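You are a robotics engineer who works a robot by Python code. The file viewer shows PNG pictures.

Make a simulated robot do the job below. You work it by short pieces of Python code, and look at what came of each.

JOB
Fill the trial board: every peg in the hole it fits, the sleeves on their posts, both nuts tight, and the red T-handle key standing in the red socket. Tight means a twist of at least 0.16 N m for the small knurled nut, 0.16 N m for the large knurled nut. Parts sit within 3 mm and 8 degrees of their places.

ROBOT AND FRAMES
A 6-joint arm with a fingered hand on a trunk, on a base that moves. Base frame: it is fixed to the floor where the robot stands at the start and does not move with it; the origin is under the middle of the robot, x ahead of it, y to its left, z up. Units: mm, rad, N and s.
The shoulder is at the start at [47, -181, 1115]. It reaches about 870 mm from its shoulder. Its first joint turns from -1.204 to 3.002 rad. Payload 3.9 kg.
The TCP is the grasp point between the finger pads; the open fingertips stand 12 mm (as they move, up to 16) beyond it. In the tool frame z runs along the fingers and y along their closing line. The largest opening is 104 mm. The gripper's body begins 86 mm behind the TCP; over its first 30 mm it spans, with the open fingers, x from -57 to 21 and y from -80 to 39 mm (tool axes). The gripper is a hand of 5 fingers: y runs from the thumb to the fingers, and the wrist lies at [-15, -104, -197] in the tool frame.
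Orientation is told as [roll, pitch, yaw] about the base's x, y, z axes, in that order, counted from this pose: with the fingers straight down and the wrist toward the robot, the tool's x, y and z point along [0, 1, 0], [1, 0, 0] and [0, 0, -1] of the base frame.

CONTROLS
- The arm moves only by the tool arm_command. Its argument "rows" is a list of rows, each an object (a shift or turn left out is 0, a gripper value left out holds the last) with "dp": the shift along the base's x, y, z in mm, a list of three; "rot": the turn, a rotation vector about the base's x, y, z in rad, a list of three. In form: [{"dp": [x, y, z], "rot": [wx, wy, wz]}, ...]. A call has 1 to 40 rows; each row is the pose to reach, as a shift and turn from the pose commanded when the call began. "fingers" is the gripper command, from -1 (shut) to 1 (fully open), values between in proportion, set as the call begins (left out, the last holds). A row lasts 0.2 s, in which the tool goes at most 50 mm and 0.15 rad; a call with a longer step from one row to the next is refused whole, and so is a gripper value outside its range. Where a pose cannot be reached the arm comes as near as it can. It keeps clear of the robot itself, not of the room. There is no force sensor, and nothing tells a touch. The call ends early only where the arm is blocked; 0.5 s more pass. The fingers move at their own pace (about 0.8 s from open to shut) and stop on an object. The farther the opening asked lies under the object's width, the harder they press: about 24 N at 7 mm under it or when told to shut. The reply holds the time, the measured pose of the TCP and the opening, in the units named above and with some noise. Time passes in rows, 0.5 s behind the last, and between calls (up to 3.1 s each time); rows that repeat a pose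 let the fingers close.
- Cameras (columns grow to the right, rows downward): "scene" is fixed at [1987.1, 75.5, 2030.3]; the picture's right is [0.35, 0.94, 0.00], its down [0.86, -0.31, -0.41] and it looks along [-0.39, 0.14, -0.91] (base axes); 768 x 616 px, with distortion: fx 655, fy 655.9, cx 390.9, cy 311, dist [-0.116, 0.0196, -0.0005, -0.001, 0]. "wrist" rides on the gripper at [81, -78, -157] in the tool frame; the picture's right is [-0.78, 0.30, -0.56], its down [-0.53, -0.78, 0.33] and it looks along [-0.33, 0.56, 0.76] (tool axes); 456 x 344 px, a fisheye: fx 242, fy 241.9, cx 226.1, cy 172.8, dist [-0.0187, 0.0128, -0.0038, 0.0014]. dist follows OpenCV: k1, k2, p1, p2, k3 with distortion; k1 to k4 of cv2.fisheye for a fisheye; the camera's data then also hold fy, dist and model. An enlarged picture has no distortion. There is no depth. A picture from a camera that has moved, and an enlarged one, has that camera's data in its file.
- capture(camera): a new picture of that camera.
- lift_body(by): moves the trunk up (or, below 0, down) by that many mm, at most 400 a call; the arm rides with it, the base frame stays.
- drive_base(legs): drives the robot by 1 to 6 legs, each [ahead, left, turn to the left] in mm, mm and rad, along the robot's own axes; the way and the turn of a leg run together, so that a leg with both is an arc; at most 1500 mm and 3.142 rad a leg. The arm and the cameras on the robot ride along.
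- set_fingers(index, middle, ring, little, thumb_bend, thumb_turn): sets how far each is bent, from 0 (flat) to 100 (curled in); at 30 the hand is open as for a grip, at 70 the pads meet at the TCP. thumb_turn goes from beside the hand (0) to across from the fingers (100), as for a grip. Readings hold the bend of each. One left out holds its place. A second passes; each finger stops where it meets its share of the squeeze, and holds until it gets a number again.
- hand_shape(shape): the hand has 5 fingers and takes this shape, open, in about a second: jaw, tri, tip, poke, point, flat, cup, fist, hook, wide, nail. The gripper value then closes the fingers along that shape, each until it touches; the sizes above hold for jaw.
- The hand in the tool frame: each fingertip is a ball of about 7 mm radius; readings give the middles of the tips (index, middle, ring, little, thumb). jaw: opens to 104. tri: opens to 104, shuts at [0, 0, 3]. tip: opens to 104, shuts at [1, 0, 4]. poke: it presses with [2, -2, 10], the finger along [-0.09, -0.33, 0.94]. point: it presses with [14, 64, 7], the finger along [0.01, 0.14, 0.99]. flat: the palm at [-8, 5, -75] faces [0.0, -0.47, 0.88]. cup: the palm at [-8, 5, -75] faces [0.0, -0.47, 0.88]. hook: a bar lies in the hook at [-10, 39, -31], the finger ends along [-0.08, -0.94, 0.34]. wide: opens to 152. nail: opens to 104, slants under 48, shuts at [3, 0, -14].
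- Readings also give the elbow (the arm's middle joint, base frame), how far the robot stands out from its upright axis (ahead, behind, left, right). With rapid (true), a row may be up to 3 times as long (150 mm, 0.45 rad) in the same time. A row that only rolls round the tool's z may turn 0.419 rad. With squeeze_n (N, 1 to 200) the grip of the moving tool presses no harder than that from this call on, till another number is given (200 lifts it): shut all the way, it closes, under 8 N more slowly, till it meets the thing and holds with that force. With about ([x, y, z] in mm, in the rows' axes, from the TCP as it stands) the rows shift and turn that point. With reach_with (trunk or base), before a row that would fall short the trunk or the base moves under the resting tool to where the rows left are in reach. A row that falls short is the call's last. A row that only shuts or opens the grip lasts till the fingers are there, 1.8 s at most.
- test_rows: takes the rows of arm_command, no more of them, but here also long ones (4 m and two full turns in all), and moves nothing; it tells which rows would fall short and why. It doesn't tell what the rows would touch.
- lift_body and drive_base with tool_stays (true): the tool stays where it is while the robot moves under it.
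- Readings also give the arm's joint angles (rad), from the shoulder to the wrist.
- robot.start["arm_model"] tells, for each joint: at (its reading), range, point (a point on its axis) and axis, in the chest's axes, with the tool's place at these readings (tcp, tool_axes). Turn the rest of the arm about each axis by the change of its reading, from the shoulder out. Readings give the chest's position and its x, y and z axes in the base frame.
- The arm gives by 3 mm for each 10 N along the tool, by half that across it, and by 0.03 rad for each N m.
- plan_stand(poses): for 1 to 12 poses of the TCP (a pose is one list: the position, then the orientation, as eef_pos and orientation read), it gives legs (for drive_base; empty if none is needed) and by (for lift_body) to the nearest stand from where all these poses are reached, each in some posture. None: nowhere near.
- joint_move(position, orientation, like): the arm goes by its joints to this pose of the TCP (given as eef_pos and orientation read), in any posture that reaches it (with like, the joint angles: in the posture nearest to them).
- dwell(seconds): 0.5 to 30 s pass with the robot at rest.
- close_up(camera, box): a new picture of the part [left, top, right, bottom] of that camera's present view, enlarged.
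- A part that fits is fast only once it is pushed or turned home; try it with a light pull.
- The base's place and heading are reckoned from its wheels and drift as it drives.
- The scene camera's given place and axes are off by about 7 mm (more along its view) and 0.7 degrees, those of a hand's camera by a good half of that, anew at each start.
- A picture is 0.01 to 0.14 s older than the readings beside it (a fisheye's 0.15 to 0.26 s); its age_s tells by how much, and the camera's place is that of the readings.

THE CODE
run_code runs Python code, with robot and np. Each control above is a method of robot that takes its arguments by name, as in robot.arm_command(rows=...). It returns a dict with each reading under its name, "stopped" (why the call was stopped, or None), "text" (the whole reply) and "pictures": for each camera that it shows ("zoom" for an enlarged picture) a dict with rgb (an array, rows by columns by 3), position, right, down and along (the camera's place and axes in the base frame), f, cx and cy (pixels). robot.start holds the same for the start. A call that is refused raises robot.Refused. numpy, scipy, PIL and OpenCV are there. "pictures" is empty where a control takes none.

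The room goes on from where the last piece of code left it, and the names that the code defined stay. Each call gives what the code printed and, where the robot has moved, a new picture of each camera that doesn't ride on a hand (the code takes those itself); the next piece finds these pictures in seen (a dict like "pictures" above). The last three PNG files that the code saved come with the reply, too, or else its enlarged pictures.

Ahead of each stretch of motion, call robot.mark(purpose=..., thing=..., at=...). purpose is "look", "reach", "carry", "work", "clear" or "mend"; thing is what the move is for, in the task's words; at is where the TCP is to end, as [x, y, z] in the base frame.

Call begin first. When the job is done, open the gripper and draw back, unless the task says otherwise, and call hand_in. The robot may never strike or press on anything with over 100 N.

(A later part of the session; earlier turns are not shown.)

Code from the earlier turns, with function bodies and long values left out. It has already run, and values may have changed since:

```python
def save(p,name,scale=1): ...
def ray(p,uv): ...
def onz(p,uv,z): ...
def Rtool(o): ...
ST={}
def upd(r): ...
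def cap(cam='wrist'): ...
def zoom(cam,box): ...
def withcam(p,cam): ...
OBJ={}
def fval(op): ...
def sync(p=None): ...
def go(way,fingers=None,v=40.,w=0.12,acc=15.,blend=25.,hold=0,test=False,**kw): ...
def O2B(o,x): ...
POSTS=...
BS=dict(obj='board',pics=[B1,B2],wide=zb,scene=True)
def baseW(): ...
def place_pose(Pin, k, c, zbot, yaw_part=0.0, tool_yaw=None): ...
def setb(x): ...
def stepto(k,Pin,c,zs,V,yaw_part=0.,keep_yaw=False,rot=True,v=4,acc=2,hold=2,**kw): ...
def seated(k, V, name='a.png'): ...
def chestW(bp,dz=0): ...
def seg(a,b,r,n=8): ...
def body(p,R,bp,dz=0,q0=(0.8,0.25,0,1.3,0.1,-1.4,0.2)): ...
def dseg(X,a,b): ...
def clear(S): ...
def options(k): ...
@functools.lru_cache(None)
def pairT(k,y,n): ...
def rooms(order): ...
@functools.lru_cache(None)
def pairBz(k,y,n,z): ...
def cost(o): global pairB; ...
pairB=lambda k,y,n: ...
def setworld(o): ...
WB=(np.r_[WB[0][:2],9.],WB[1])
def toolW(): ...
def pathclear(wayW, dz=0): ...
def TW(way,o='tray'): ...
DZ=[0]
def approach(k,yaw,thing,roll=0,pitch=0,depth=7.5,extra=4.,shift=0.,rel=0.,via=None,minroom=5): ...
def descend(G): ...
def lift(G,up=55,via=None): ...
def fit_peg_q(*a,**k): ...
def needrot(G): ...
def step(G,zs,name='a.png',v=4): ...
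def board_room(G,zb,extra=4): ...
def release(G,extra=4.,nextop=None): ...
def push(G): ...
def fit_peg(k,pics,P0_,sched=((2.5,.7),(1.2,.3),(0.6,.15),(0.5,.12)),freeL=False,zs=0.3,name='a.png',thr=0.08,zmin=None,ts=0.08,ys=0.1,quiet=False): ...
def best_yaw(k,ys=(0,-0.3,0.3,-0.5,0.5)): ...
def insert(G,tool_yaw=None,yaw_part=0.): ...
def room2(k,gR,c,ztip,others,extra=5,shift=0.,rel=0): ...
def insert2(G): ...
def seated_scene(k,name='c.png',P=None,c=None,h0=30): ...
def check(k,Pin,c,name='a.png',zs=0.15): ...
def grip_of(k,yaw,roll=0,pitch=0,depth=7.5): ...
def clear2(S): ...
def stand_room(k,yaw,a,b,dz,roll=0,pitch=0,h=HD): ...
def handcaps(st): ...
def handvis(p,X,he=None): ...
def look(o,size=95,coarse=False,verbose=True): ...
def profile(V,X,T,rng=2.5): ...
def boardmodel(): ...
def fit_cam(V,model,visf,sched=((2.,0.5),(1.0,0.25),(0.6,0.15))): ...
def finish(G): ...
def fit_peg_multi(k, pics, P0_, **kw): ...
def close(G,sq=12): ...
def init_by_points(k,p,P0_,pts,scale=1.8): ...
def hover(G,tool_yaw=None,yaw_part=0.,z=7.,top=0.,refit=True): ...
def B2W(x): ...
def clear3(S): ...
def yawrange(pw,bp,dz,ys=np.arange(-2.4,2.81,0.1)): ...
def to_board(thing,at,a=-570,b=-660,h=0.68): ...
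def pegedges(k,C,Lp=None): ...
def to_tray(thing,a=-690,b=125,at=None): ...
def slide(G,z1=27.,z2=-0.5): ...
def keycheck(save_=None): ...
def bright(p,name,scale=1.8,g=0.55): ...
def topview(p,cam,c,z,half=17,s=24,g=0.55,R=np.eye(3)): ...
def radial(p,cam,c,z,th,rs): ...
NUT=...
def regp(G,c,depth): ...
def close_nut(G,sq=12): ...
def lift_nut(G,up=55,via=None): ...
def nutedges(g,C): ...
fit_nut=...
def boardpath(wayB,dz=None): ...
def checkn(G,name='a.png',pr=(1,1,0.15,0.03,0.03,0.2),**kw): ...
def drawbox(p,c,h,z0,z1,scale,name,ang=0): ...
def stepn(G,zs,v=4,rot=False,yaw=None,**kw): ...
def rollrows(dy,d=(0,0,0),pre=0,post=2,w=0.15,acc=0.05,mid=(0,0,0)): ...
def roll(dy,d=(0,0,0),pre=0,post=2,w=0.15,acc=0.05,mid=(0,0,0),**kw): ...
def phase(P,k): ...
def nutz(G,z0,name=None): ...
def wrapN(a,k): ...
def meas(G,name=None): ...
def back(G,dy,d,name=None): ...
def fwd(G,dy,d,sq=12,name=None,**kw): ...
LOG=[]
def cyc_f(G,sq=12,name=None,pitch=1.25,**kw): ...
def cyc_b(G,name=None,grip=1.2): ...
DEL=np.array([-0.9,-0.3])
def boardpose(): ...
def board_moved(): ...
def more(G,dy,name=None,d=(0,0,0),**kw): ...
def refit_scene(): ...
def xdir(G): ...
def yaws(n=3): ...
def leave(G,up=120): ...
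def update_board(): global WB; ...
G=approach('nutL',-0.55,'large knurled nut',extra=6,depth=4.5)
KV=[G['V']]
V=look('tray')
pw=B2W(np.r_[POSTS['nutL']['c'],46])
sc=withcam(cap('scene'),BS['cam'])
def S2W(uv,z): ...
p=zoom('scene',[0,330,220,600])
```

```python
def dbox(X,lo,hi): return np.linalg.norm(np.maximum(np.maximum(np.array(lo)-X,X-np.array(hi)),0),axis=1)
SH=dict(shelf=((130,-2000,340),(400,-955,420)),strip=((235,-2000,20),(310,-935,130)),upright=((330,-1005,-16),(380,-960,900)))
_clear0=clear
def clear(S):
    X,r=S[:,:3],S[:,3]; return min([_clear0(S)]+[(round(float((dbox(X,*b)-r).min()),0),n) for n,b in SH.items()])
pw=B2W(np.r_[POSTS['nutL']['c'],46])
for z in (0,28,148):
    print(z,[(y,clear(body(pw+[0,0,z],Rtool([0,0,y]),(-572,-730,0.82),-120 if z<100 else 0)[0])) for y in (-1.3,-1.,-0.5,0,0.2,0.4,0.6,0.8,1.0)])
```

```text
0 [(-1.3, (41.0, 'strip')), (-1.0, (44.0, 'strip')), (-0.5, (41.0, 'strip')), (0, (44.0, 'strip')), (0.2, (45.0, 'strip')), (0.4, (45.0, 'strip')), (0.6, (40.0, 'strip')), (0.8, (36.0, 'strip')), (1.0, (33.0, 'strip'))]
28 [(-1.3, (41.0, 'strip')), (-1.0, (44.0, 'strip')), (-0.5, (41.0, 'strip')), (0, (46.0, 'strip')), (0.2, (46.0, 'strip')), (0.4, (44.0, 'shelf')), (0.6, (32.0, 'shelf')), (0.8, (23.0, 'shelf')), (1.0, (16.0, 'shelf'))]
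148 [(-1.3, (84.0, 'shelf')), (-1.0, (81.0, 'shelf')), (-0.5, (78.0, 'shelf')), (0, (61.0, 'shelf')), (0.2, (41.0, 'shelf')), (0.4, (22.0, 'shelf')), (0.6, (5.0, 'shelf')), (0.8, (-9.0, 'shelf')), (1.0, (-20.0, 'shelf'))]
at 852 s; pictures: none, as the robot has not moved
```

```python
V=to_board('large knurled nut',np.r_[POSTS['nutL']['c'],50],a=-566,b=-735,h=0.83)
save(V['plain'],'a.png',2)
tB,RB=OBJ['board']; tT,RTt=OBJ['tray']; bw=baseW(); c=POSTS['nutL']['c']
for dz in (-80,-100,-120): print(dz,yawrange(B2W(np.r_[c,46]),bw,dz))
pp,pR=place_pose(G['P'],'nutL',c,40+20+110,0,tool_yaw=0.15); print(boardpath([(pp,pR)]),go(TW([(pp,pR)],'board'),test=True)['text'][:100])
```

```text
coarse board score 0.246 [ 0.    2.   -0.67]
board n 292 res 0.06 tool [-108.1   183.67  197.35] [-0.005, -0.004, 0.417] | obj [1598.33  144.46  803.37] [0.0026, -0.0005, -0.0412]
base [-564.52 -732.      0.83]
-80 ((-1.4, 'ik2'), (1.2, 'ik4'))
-100 ((-1.4, 'str'), (1.2, 'ik2'))
-120 ((-1.5, 'ik2'), (1.3, 'ik2'))
((49.0, 'shelf'), np.False_) every row is in reach
fingertips at the last pose, as now bent (base frame): [[1664.0, -230.0, 990.0
at 864 s; pictures: scene, a.png
```

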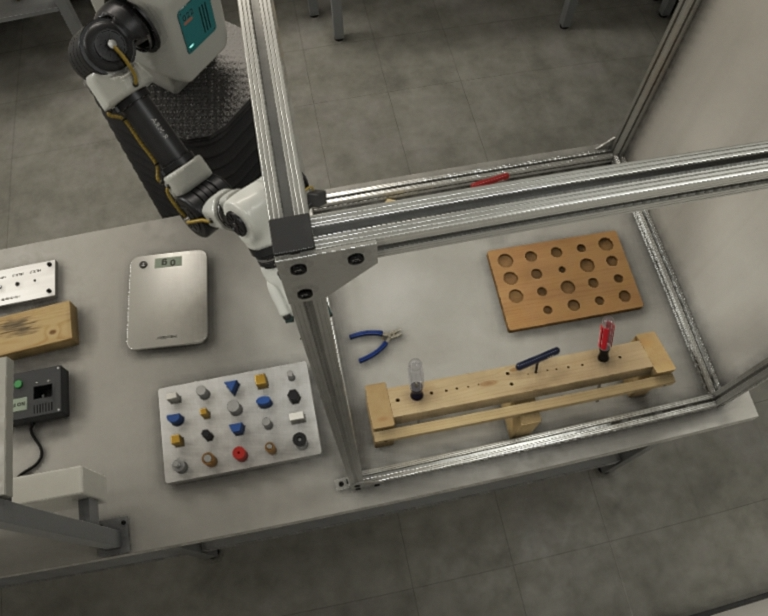

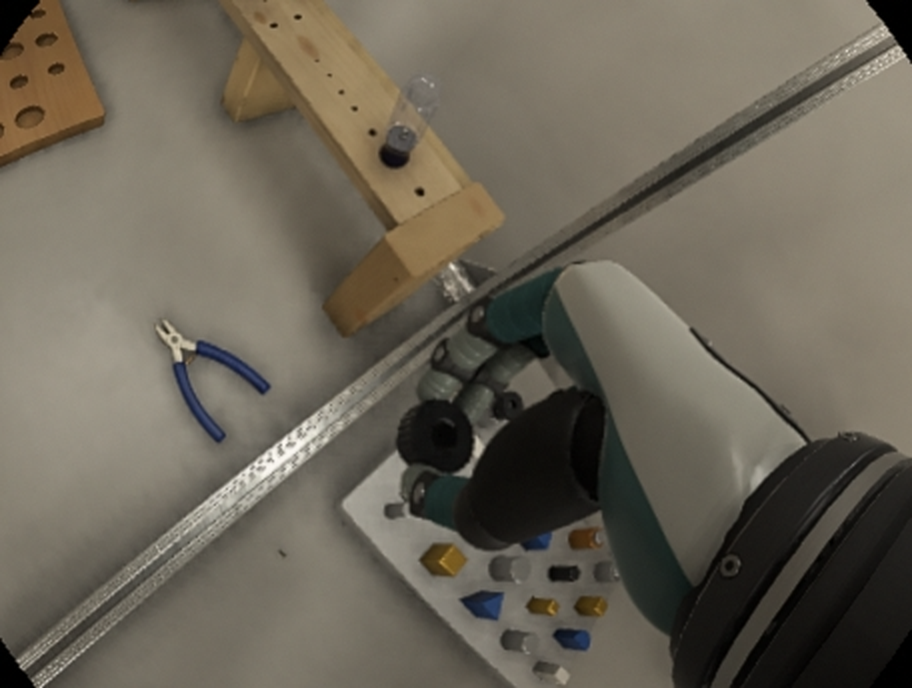

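```python
pp,pR=place_pose(G['P'],'nutL',c,40+25+90,0,tool_yaw=0.15); pR=Rtool([0,0,0.15]); assert boardpath([(pp,pR)])[0][0]>30
go(TW([(pp,pR)],'board'),v=38,acc=8,hold=1)
r=upd(robot.lift_body(by=-90)); DZ[0]-=90; upd(robot.dwell(seconds=0.5)); print(r['stopped'],ST['trunk travel left (down, up)'],ST['elbow']); sync()
checkn(G); save(G['V']['plain'],'b.png',2)
```

```text
None [-215.0, 242.0] [1238.8, -313.7, 1020.2]
nut nutL top [-0.28 -0.15 -0.28] axis [-0.021, -0.01, -1.0] bore 25/0.03 bot 32/0.12 cham 19/0.07 col 7/0.05 top 50/0.05 {}
  board n 362 res 0.05 tool [  67.3  -118.44   87.53] [-0.001, 0.001, 0.149] open 23.2
  -> nutL bottom off [-3.12 -2.26 65.82] top off [-3.27 -2.73 87.81] yaw 0.604
at 869 s; pictures: scene, a.png, b.png
```

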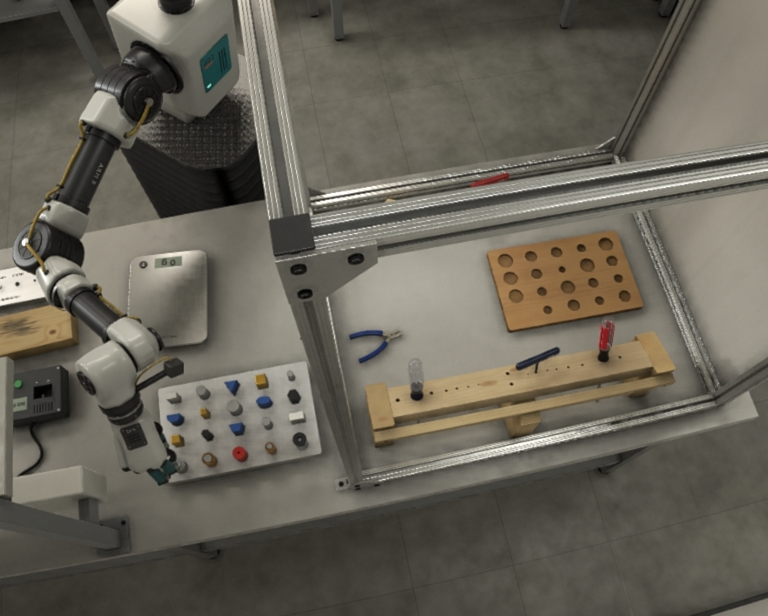

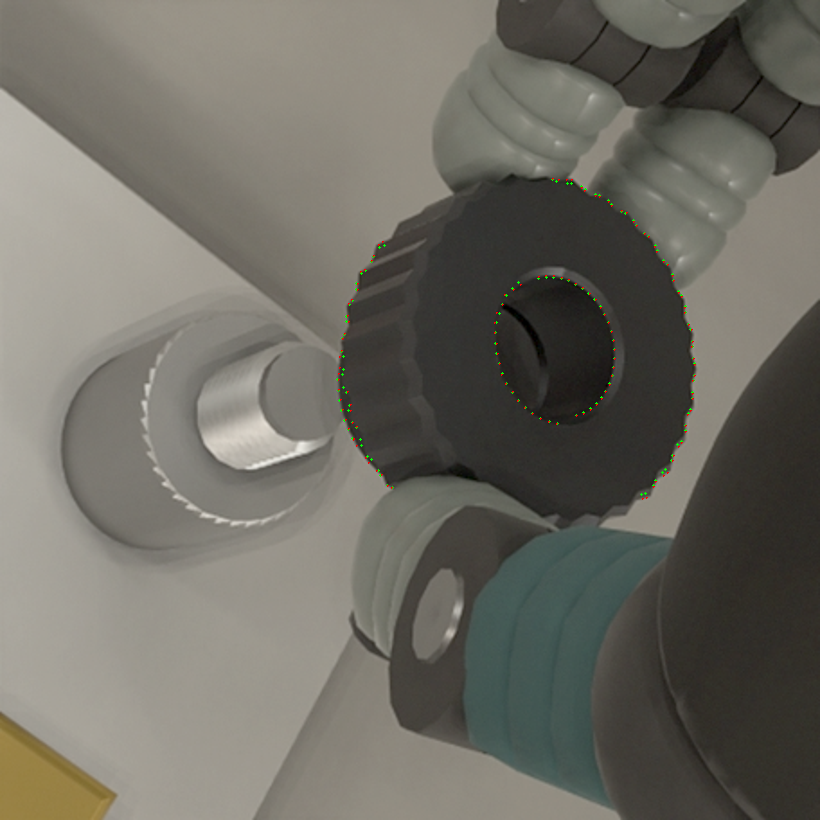

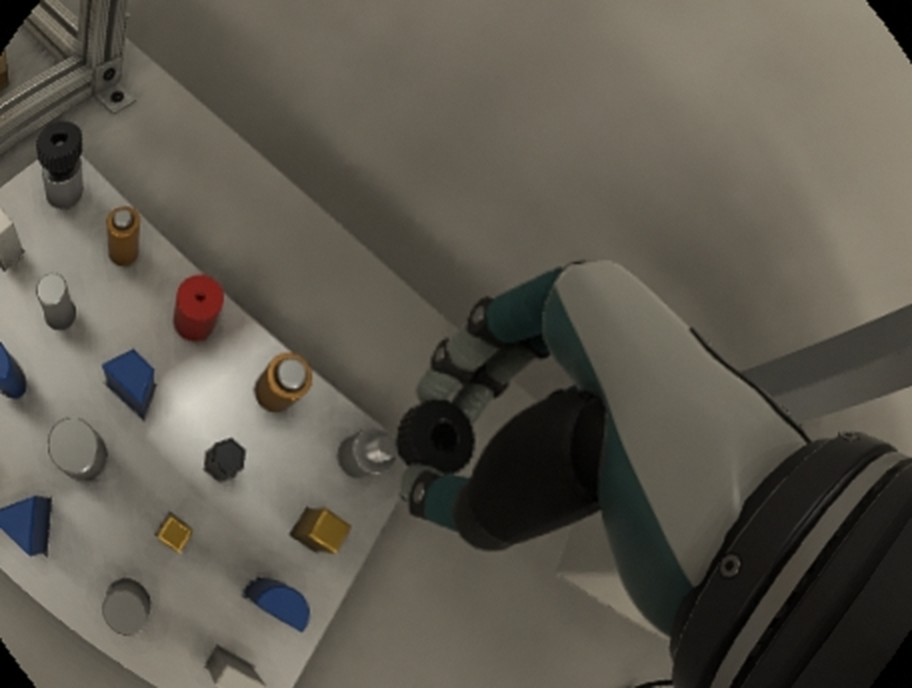

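```python
V=G['V']; w=withcam(V['plain'],V['cam']); p=zoom('scene',[0,330,220,600]); s_=withcam(p,BS['cam']); save(p,'a.png',1.4)
def tri2(p1,u1,p2,u2):
    A=np.zeros((3,3)); b=np.zeros(3); L=[]
    for q,u in ((p1,u1),(p2,u2)):
        d=np.ravel(ray(q,u)); d=d/np.linalg.norm(d); M=np.eye(3)-np.outer(d,d); A+=M; b+=M@q['position']; L.append((M,q['position']))
    X=np.linalg.solve(A,b); return X,sum(np.linalg.norm(M@(X-c_)) for M,c_ in L)
for u in ((302,417),(378,447),(378,527),(302,500)):
    X,e=tri2(w,(279,287.5),s_,np.array(u)/1.4); print(u,(WB[0]+WB[1]@X).round(0),round(e,1))
```

```text
(302, 417) [ 244. -988.   50.] 44.1
(378, 447) [ 254. -966.   45.] 2.5
(378, 527) [ 282. -998.   -5.] 30.8
(302, 500) [  272. -1024.    -5.] 16.4
at 869 s; pictures: a.png
```

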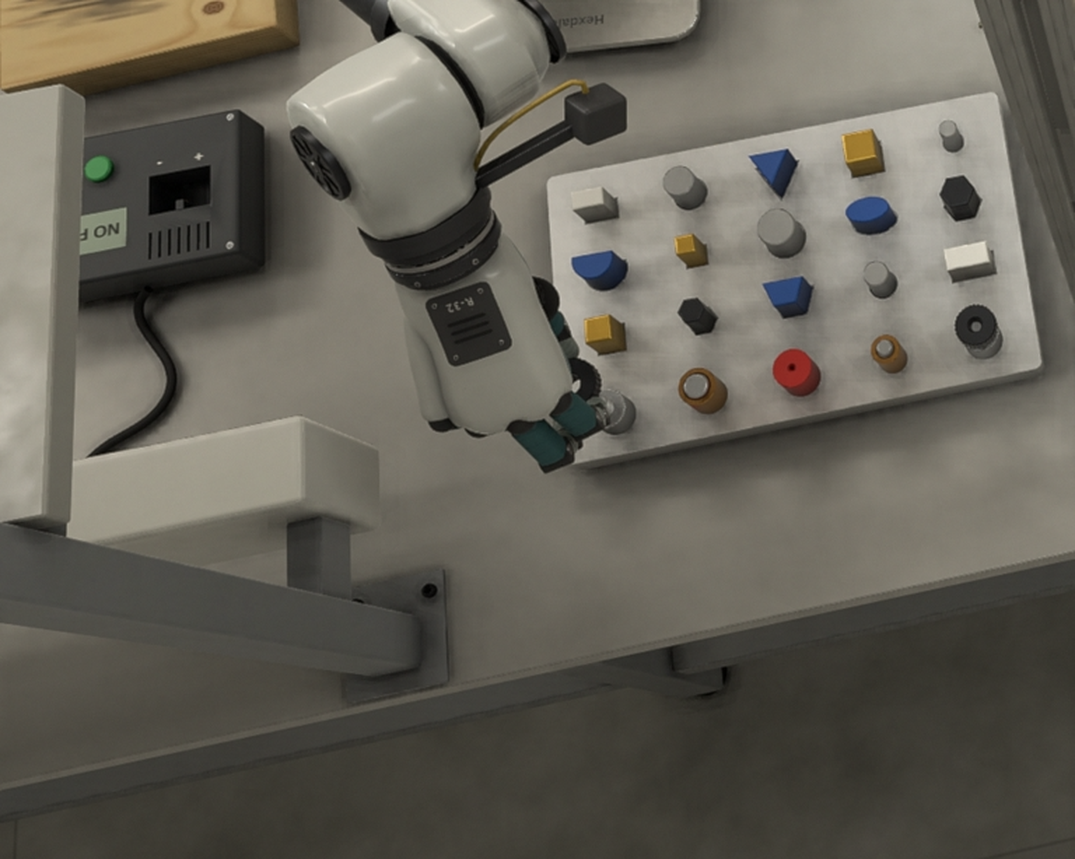

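```python
tT,RTt=OBJ['tray']; pW,RW=toolW(); S,q,e=body(pW,RW,baseW(),DZ[0]); print(q.round(2),ST['joint angles'],(RTt.T@(np.array(ST['elbow'])-tT)).round(0))
G['keep']=True; G['yp']=0.; YH,YL=0.8,-1.25
pR=Rtool([0,0,YH]); pp=np.r_[c,0]-pR@(G['P'][0]+G['P'][1]@[0,0,-22]); way=[(pp+[0,0,46],pR)]
print(boardpath(way),boardpath(way+[(pp+[0,0,24],pR)]+[(pp+[0,0,24],Rtool([0,0,y])) for y in (0.3,-0.2,-0.7,-1.25)]))
txt=go(TW(way+[(pp+[0,0,24],pR)]+[(pp+[0,0,24],Rtool([0,0,y])) for y in (-0.2,-1.3)],'board'),test=True,w=0.15)['text']; print(txt[:100]); assert txt.startswith('every row')
go(TW(way,'board'),v=20,acc=6,w=0.13,hold=2); checkn(G)
```

```text
[ 0.43  1.24  0.    1.42  0.88 -1.23  0.54] [0.377, 1.295, 0.0, 1.473, 0.918, -1.22, 0.599] [-128. -995.  226.]
((29.0, 'shelf'), np.False_) ((29.0, 'shelf'), np.False_)
every row is in reach
fingertips at the last pose, as now bent (base frame): [[1659.0, -254.0, 844.0
nut nutL top [-0.31 -0.12 -0.27] axis [-0.016, -0.003, -1.0] bore 25/0.04 bot 32/0.13 cham 19/0.08 col 7/0.07 top 50/0.05 {}
  board n 465 res 0.05 tool [  70.28 -116.44   67.15] [0.0, -0.004, 0.799] open 23.2
  -> nutL bottom off [-0.2  -0.38 45.42] top off [-0.05 -0.75 67.42] yaw 1.247
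at 872 s; pictures: scene, a.png
```

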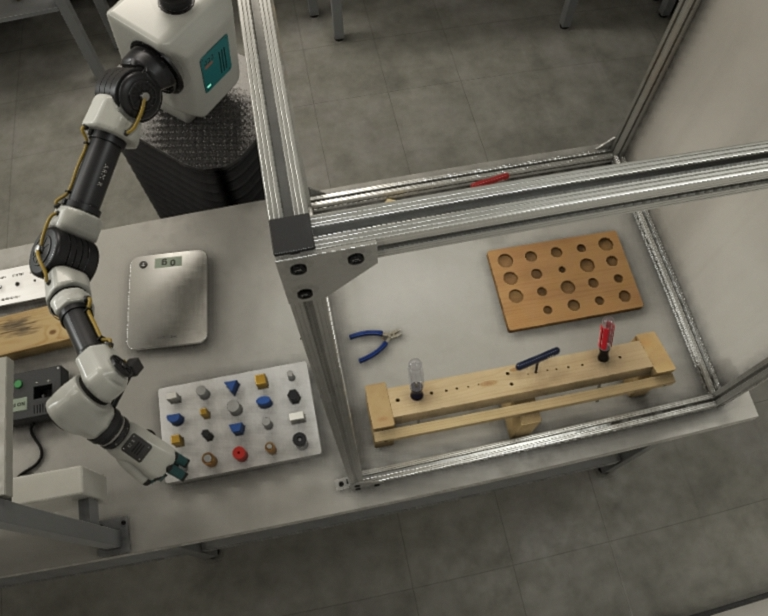

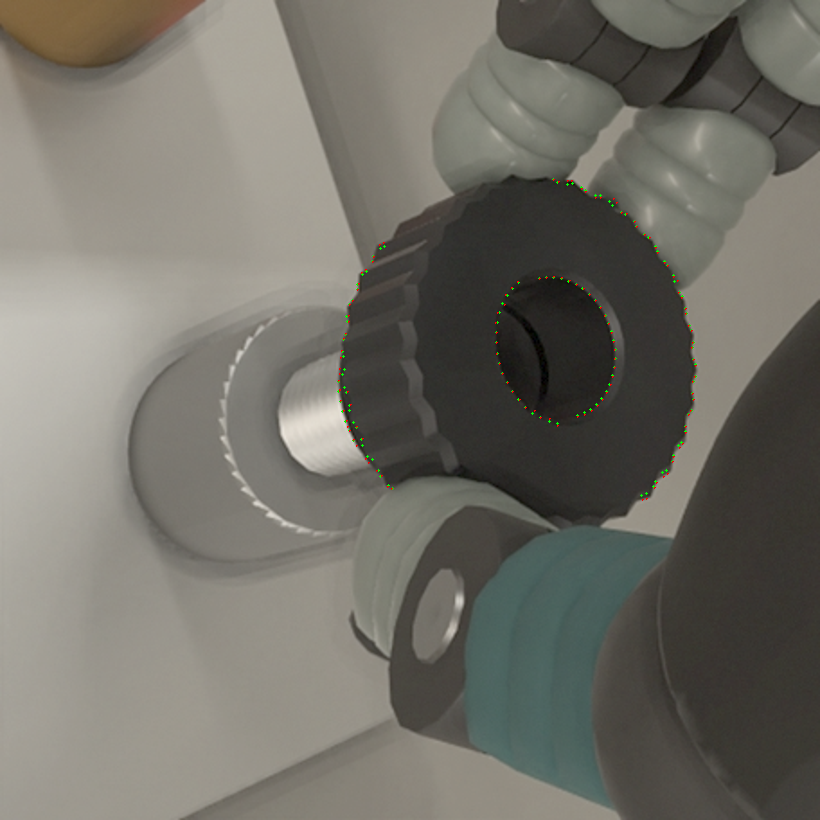

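```python
robot.mark(purpose='work',thing=G['thing'],at=[float(x) for x in O2B('board',np.r_[c,46])])
stepn(G,[41,34],v=3,pr=(1,1,0.4,0.03,0.03,0.2),name='b.png')
if G['s'][0][2]<35.3 and np.linalg.norm(G['s'][0][:2])<1.3: stepn(G,[28.3],v=2.5,pr=(1,1,0.4,0.03,0.03,0.2))
G['z']=G['s'][1][2]; G['m']=meas(G); print(G['m'])
```

```text
nut nutL top [-0.42 -0.55 -0.37] axis [-0.005, -0.01, -1.0] bore 25/0.05 bot 32/0.16 cham 19/0.04 col 5/0.10 top 50/0.03 {}
  board n 453 res 0.05 tool [  70.38 -116.16   56.06] [0.002, -0.003, 0.799] open 23.9
  -> nutL bottom off [-0.09 -0.53 34.43] top off [-0.18 -0.84 56.43] yaw 1.265
nut nutL top [-0.64 -0.05 -0.59] axis [-0.005, -0.009, -1.0] bore 25/0.04 bot 32/0.09 cham 19/0.08 col 5/0.01 top 50/0.04 {}
  board n 443 res 0.06 tool [  70.21 -115.57   51.64] [-0.001, -0.006, 0.799] open 24.4
  -> nutL bottom off [ 0.31  0.24 30.23] top off [ 0.16 -0.06 52.23] yaw 1.273
{'z': np.float64(52.48713148849605), 'ph': np.float64(0.009543001278598612), 'e': array([-0.04,  0.59]), 'tz': np.float64(51.60166858521566), 'yaw': np.float64(0.7986796202589546), 'dxy': array([ 0.01, -0.02]), 'tilt': array([-0.  , -0.01])}
at 875 s; pictures: scene, b.png, a.png
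```

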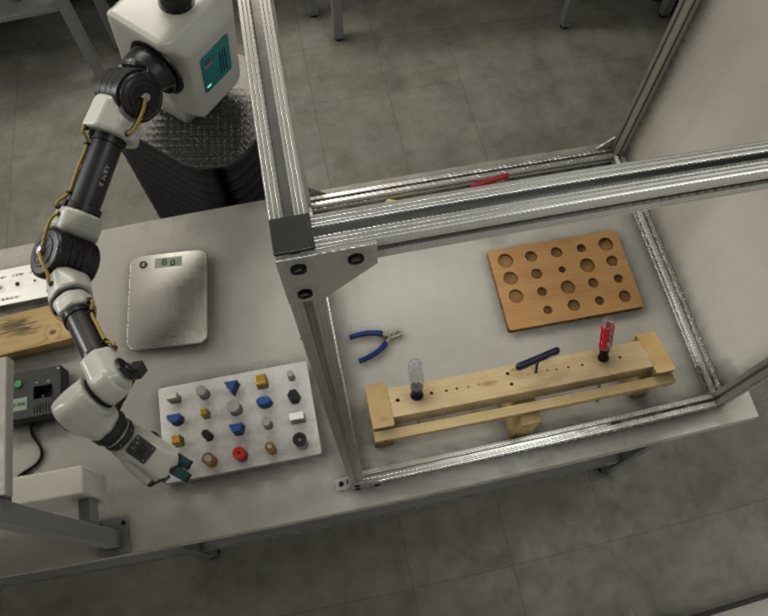

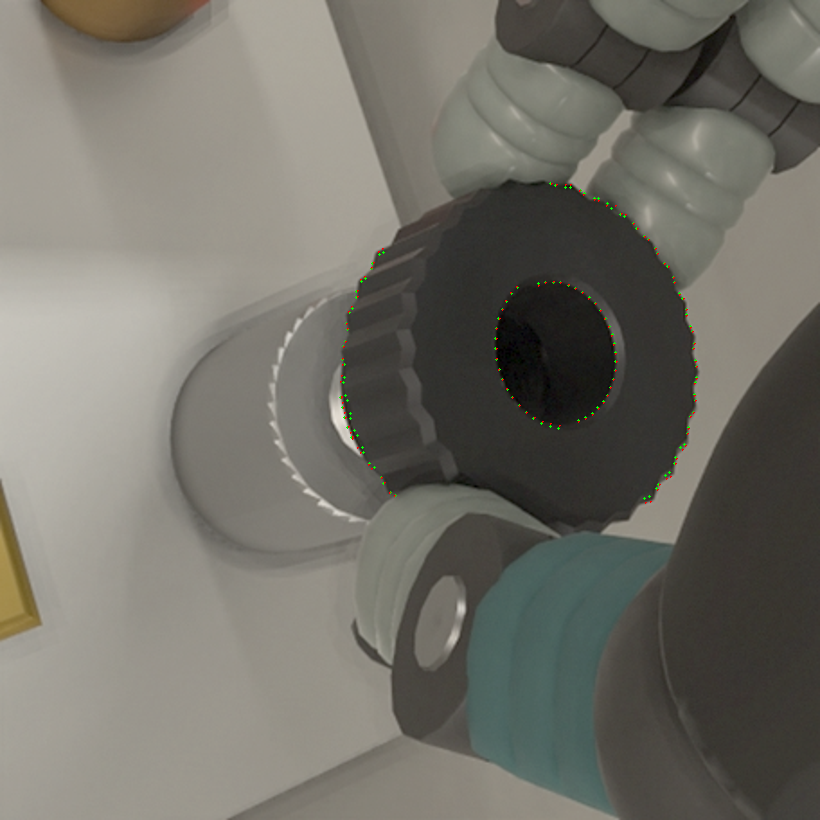

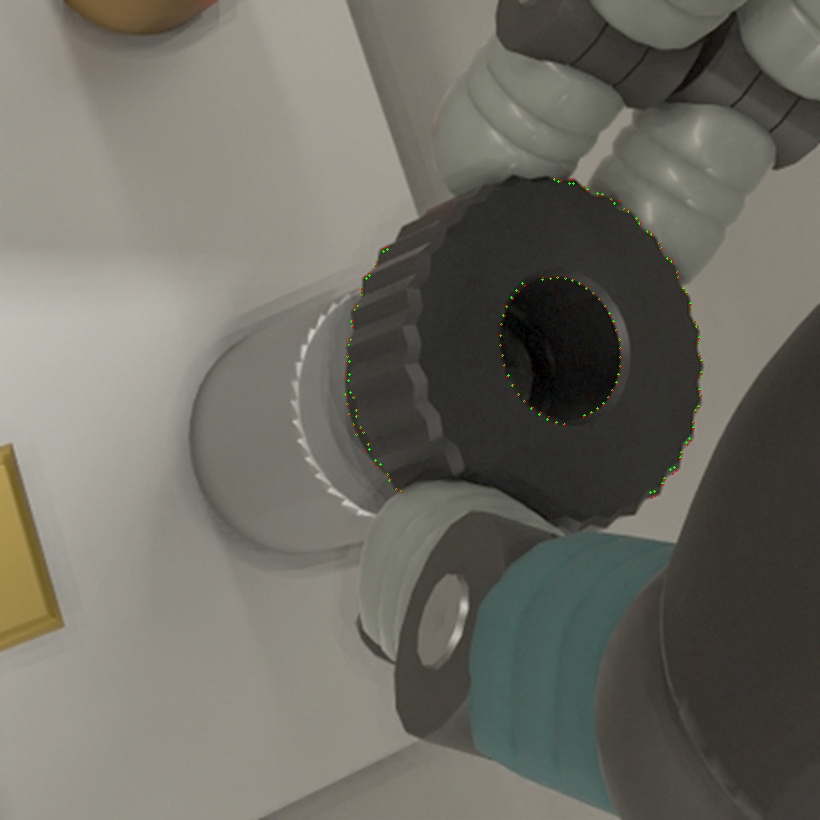

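```python
EAX=np.array([-0.2,0.,0.])
def back(G,dy,d,name=None):
    roll(dy,d=d,pre=1,post=2,fingers=fval(G['op']+9)); m=meas(G,name); l=G['m']; G['m']=m
    print('back: nut top %.2f moved %.3f | tool err %s z %.1f yaw %.3f tilt %s open %.1f res %.2f'%(m['z'],wrapN(m['ph']-l['ph'],G['k']),m['e'].round(2),m['tz'],m['yaw'],m['tilt'].round(3).tolist(),ST['opening'],G['V']['res'])); return m
def fwd(G,dy,d,sq=12,name=None,**kw):
    roll(dy,d=d,pre=2,post=2,fingers=-1,squeeze_n=sq,**kw); m=meas(G,name); l=G['m']; G['m']=m; m['slip']=wrapN((m['ph']-l['ph'])-(m['yaw']-l['yaw']),G['k'])
    print('turn: nut top %.2f slip %.3f | tool err %s z %.1f yaw %.3f open %.1f t %.0f res %.2f'%(m['z'],m['slip'],m['e'].round(2),m['tz'],m['yaw'],ST['opening'],ST['t'],G['V']['res']),np.array(ST['fingertips'])[4]); return m
def cyc_f(G,sq=12,name=None,pitch=1.75,**kw):
    m=G['m']; dy=YL-m['yaw']; r=fwd(G,dy,np.r_[np.clip(-0.7*m['e'],-1,1)-DEL,pitch*dy/2/np.pi],sq=sq,name=name,**kw); LOG.append(r); return r
def cyc_b(G,name=None,grip=2.0):
    m=G['m']; dz=np.clip(0.7*(m['z']-grip-m['tz']),-1.5,1.5); r=back(G,YH-m['yaw'],np.r_[np.clip(-0.6*m['e'],-1,1)+DEL,dz],name=name); LOG.append(r); return r
LOG=[]; DEL=np.zeros(2); SREF=zoom('scene',[150,350,330,495])
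m=more(G,YL-G['m']['yaw'],'a.png',d=(0,-0.3,-0.57)); m['slip']=0; LOG.append(m)
m=back(G,YH-m['yaw'],np.r_[np.clip(-0.4*m['e'],-1,1),0.3],name='b.png'); LOG.append(m)
```

```text
more: nut top 52.62 hand turned -2.038 nut moved (mod tooth) 0.043 slip -0.014 | tool err [-1.33 -0.78] z 50.8 yaw -1.239 [  8.9  18.3   3.4  -9.2  18.4   2.5   0.2 -20.2   3.6]
back: nut top 51.86 moved -0.002 | tool err [ 0.87 -0.48] z 49.2 yaw 0.790 tilt [0.004, -0.0] open 36.8 res 0.05
at 883 s; pictures: scene, a.png, b.png
```

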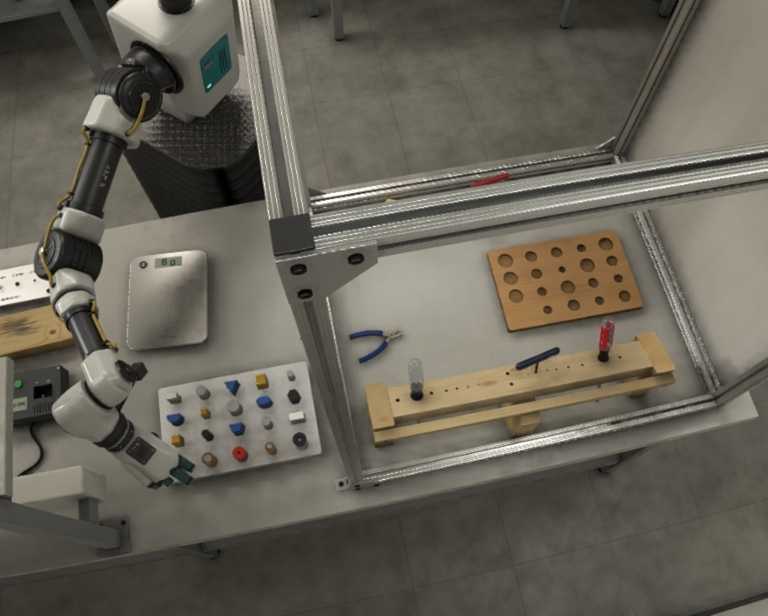

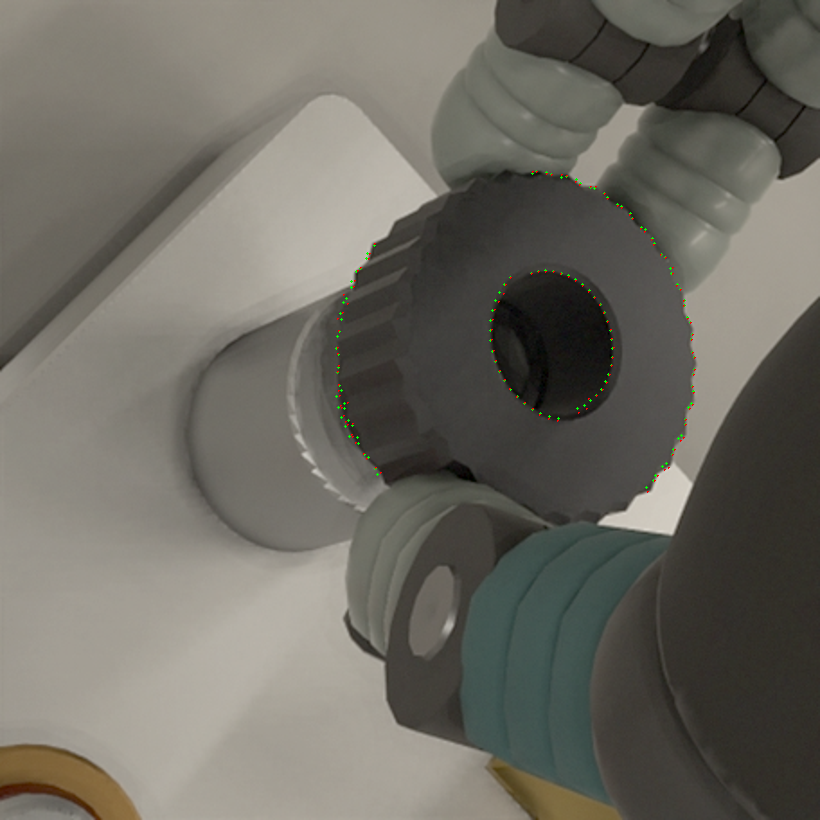

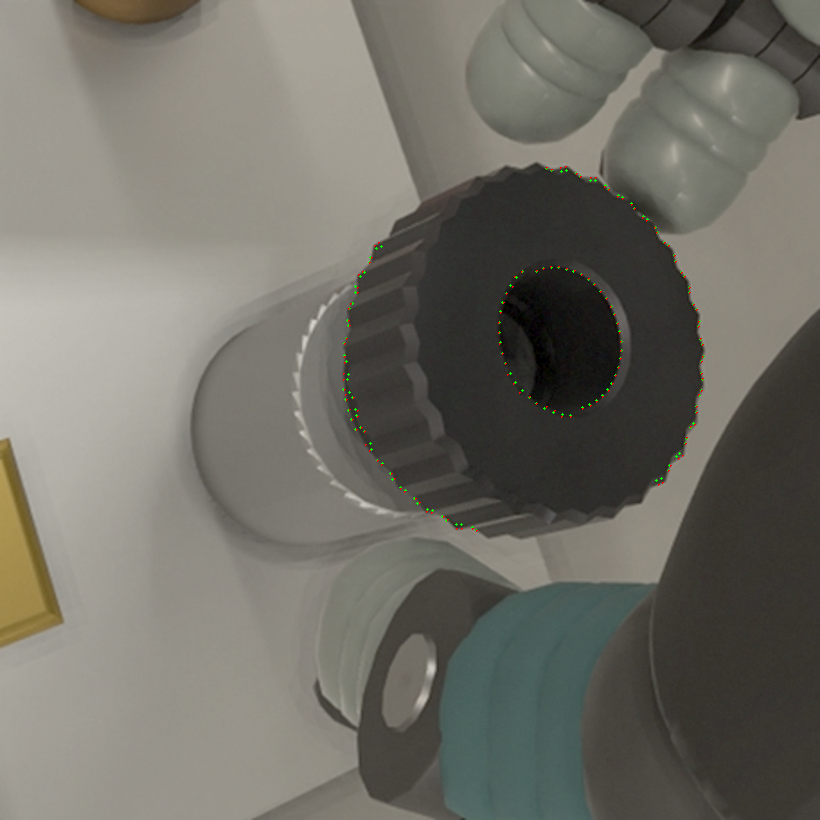

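```python
DEL=np.array([-1.2,-0.4])
for i in range(9):
    z0=G['m']['z']; m=cyc_f(G,name='a.png')
    if np.linalg.norm(m['e'])>2.5 or ST['fingertips'][4][1]>-15: print('CHECK'); break
    m=cyc_b(G,name='b.png')
    if z0-m['z']<0.3 or m['z']<47.0 or np.linalg.norm(m['e'])>2.5: break
```

```text
turn: nut top 52.13 slip 0.033 | tool err [-0.89  0.09] z 48.6 yaw -1.245 open 23.6 t 888 res 0.05 [  0.4 -20.1   2.2]
back: nut top 51.35 moved 0.010 | tool err [1.01 0.3 ] z 49.0 yaw 0.800 tilt [0.002, -0.0] open 37.0 res 0.06
turn: nut top 51.45 slip 0.019 | tool err [-1.11  0.17] z 48.7 yaw -1.248 open 24.0 t 897 res 0.05 [  0.9 -19.8   3.4]
back: nut top 50.75 moved 0.019 | tool err [0.2  0.88] z 49.5 yaw 0.796 tilt [0.004, -0.002] open 38.9 res 0.06
turn: nut top 50.99 slip 0.032 | tool err [-0.54 -0.14] z 48.7 yaw -1.255 open 24.6 t 906 res 0.06 [ -0.1 -21.2   3. ]
back: nut top 50.21 moved 0.005 | tool err [-0.1  -0.45] z 48.5 yaw 0.801 tilt [0.006, -0.002] open 38.7 res 0.06
turn: nut top 50.41 slip 0.061 | tool err [-0.96 -0.08] z 48.7 yaw -1.248 open 23.2 t 916 res 0.06 [ -0.2 -21.7   2.8]
back: nut top 49.72 moved 0.012 | tool err [ 1.72 -0.  ] z 48.2 yaw 0.802 tilt [0.005, -0.001] open 38.2 res 0.06
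turn: nut top 49.97 slip 0.010 | tool err [-1.14 -0.35] z 47.9 yaw -1.250 open 27.1 t 926 res 0.06 [  0.5 -20.8   3. ]
back: nut top 49.16 moved 0.012 | tool err [1.22 0.35] z 48.0 yaw 0.797 tilt [0.007, -0.002] open 39.2 res 0.06
turn: nut top 49.28 slip 0.013 | tool err [-0.87 -1.17] z 47.2 yaw -1.251 open 24.1 t 935 res 0.06 [ -0.2 -21.5   1.4]
back: nut top 48.51 moved 0.012 | tool err [1.08 0.41] z 46.8 yaw 0.802 tilt [0.005, -0.001] open 39.5 res 0.06
turn: nut top 48.95 slip 0.009 | tool err [-1.03 -0.56] z 46.8 yaw -1.249 open 22.4 t 944 res 0.05 [  0.4 -20.9   3.2]
back: nut top 47.98 moved 0.006 | tool err [0.09 0.09] z 47.0 yaw 0.797 tilt [0.004, 0.001] open 38.9 res 0.06
turn: nut top 48.19 slip 0.015 | tool err [-0.96  0.49] z 46.4 yaw -1.248 open 25.2 t 954 res 0.06 [  0.3 -20.1   2.9]
back: nut top 47.40 moved 0.009 | tool err [1.18 1.  ] z 46.2 yaw 0.803 tilt [0.006, 0.001] open 38.7 res 0.05
turn: nut top 47.69 slip 0.041 | tool err [-1.08 -0.89] z 45.6 yaw -1.248 open 23.5 t 963 res 0.05 [ -0.5 -21.1   2.8]
back: nut top 46.77 moved 0.016 | tool err [0.52 0.22] z 46.1 yaw 0.796 tilt [0.001, -0.005] open 39.5 res 0.05
at 967 s; pictures: scene, a.png, b.png
```

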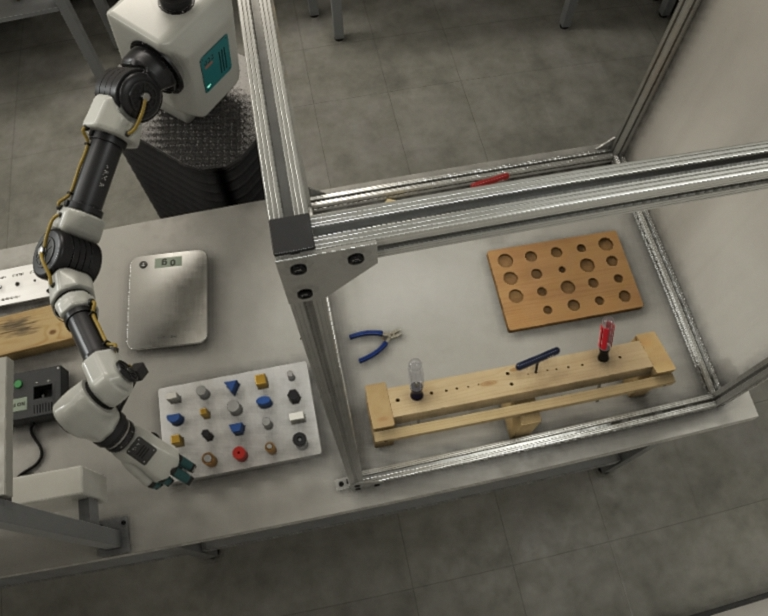

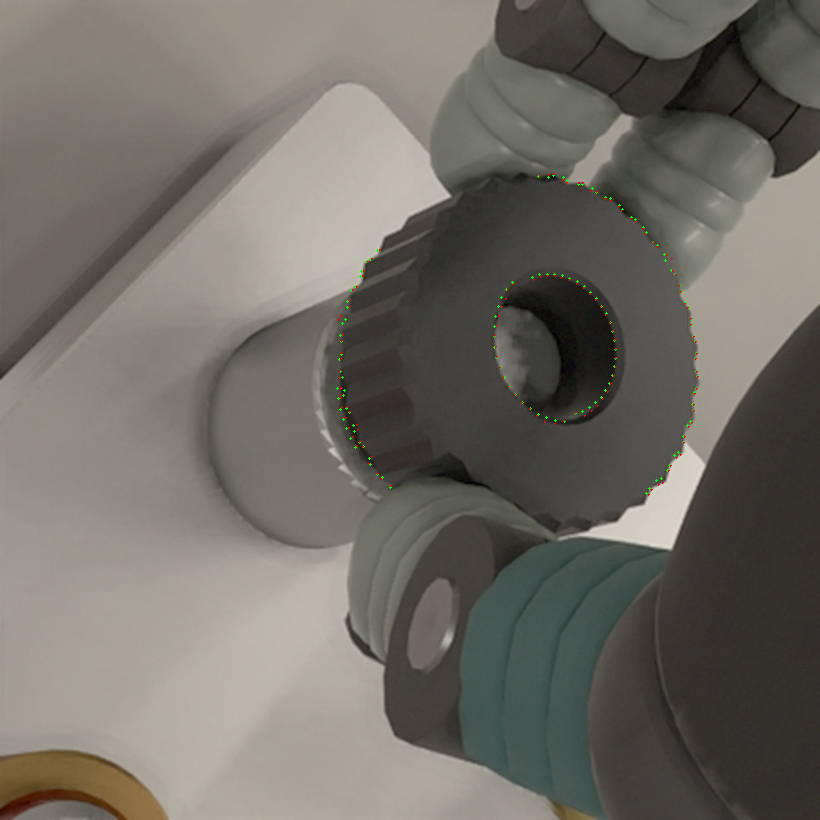

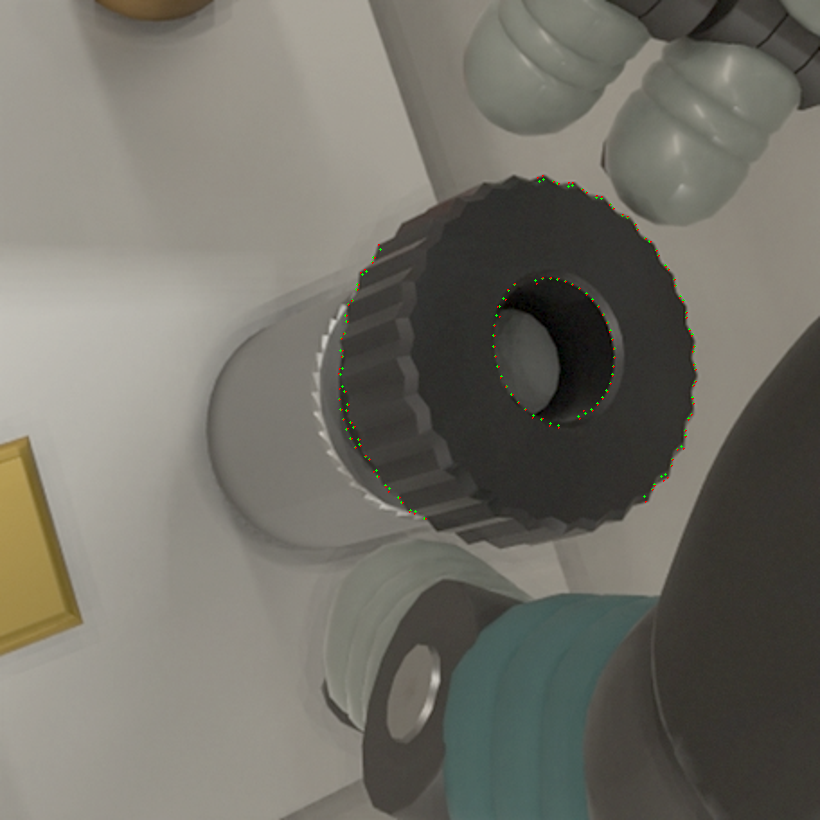

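```python
DEL=np.array([-1.5,-0.5])
z0=G['m']['z']; m=cyc_f(G,name='a.png'); print(np.array(ST['fingertips'])[[0,1,4]].ravel(),board_moved())
if np.linalg.norm(m['e'])<2.5 and ST['fingertips'][4][1]<-15:
    m=back(G,YH-m['yaw'],np.r_[np.clip(-0.6*m['e'],-1,1)+DEL,np.clip(43.3-m['tz'],-2.5,1)],name='b.png'); LOG.append(m)
```

```text
turn: nut top 47.17 slip 0.064 | tool err [-0.78  0.09] z 45.5 yaw -1.249 open 25.0 t 972 res 0.06 [ -0.1 -19.7   2.8]
[  9.8  18.9   3.9  -8.7  19.    3.6  -0.1 -19.7   2.8] [[-0.9, -42.9], [0.1, 1.9]]
back: nut top 46.26 moved 0.008 | tool err [0.31 0.15] z 42.2 yaw 0.798 tilt [0.006, -0.001] open 38.4 res 0.05
at 977 s; pictures: scene, a.png, b.png
```

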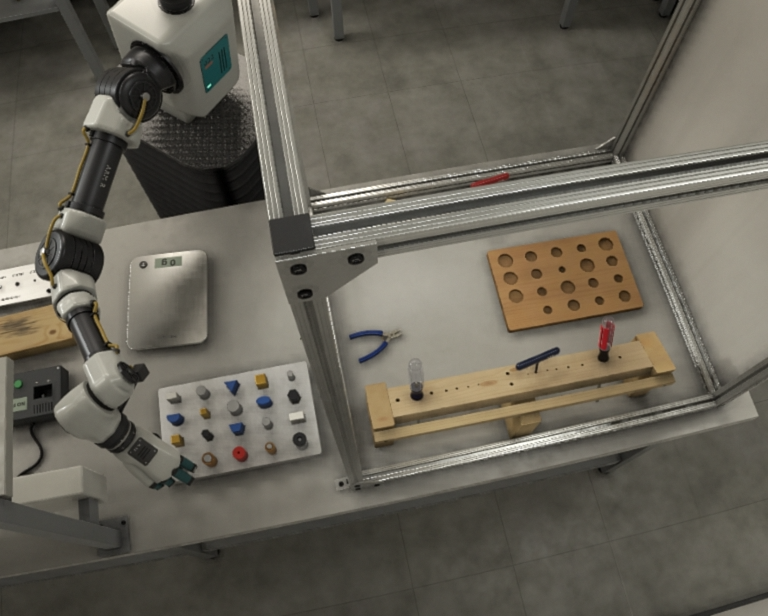

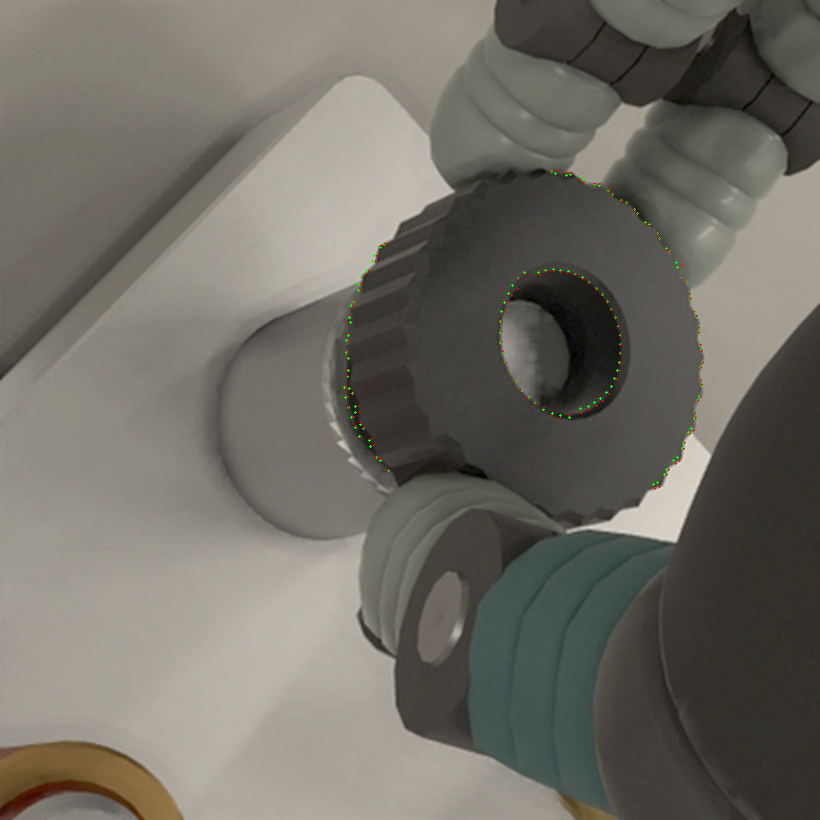

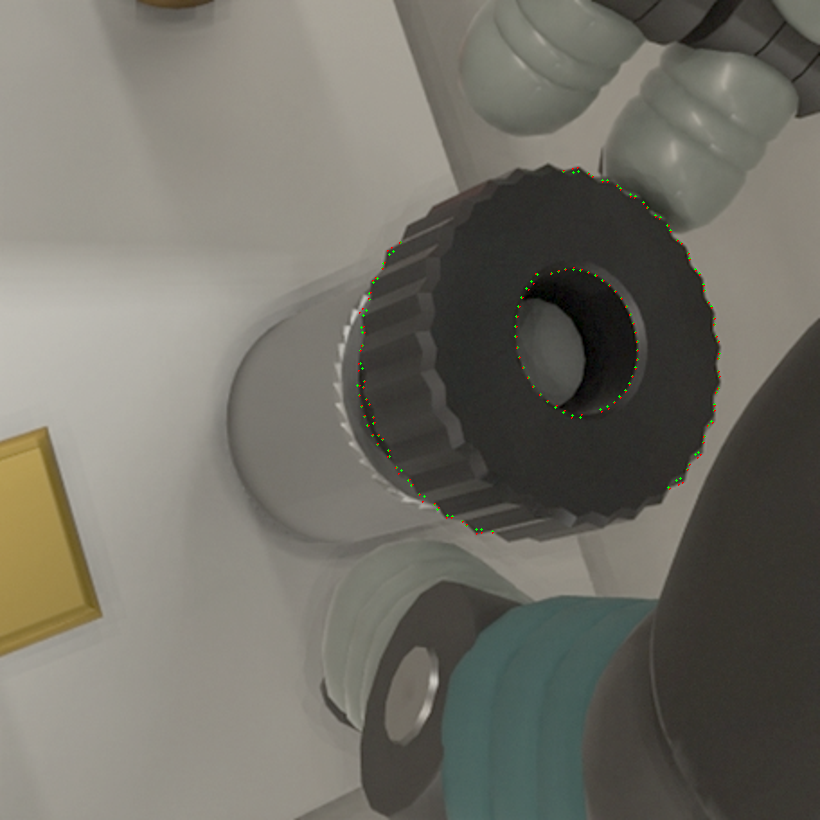

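```python
m=G['m']; m=fwd(G,-1.02,np.r_[-0.7*m['e']-DEL/2,0.3],sq=12,name='b.png')
if abs(ST['fingertips'][4][0])<1.5 and abs(m['slip'])<0.05:
    m=more(G,-1.02,'a.png',d=np.r_[-0.5*m['e']-DEL/2,-0.28])
```

```text
turn: nut top 46.65 slip 0.021 | tool err [ 0.37 -0.46] z 43.0 yaw -0.223 open 23.8 t 980 res 0.05 [  1.1 -20.7   3.2]
more: nut top 46.49 hand turned -1.010 nut moved (mod tooth) 0.032 slip -0.004 | tool err [-0.45 -0.57] z 42.1 yaw -1.233 [  7.9  16.9   4.3  -8.8  19.6   3.7   1.1 -20.7   3.2]
at 983 s; pictures: scene, b.png, a.png
```

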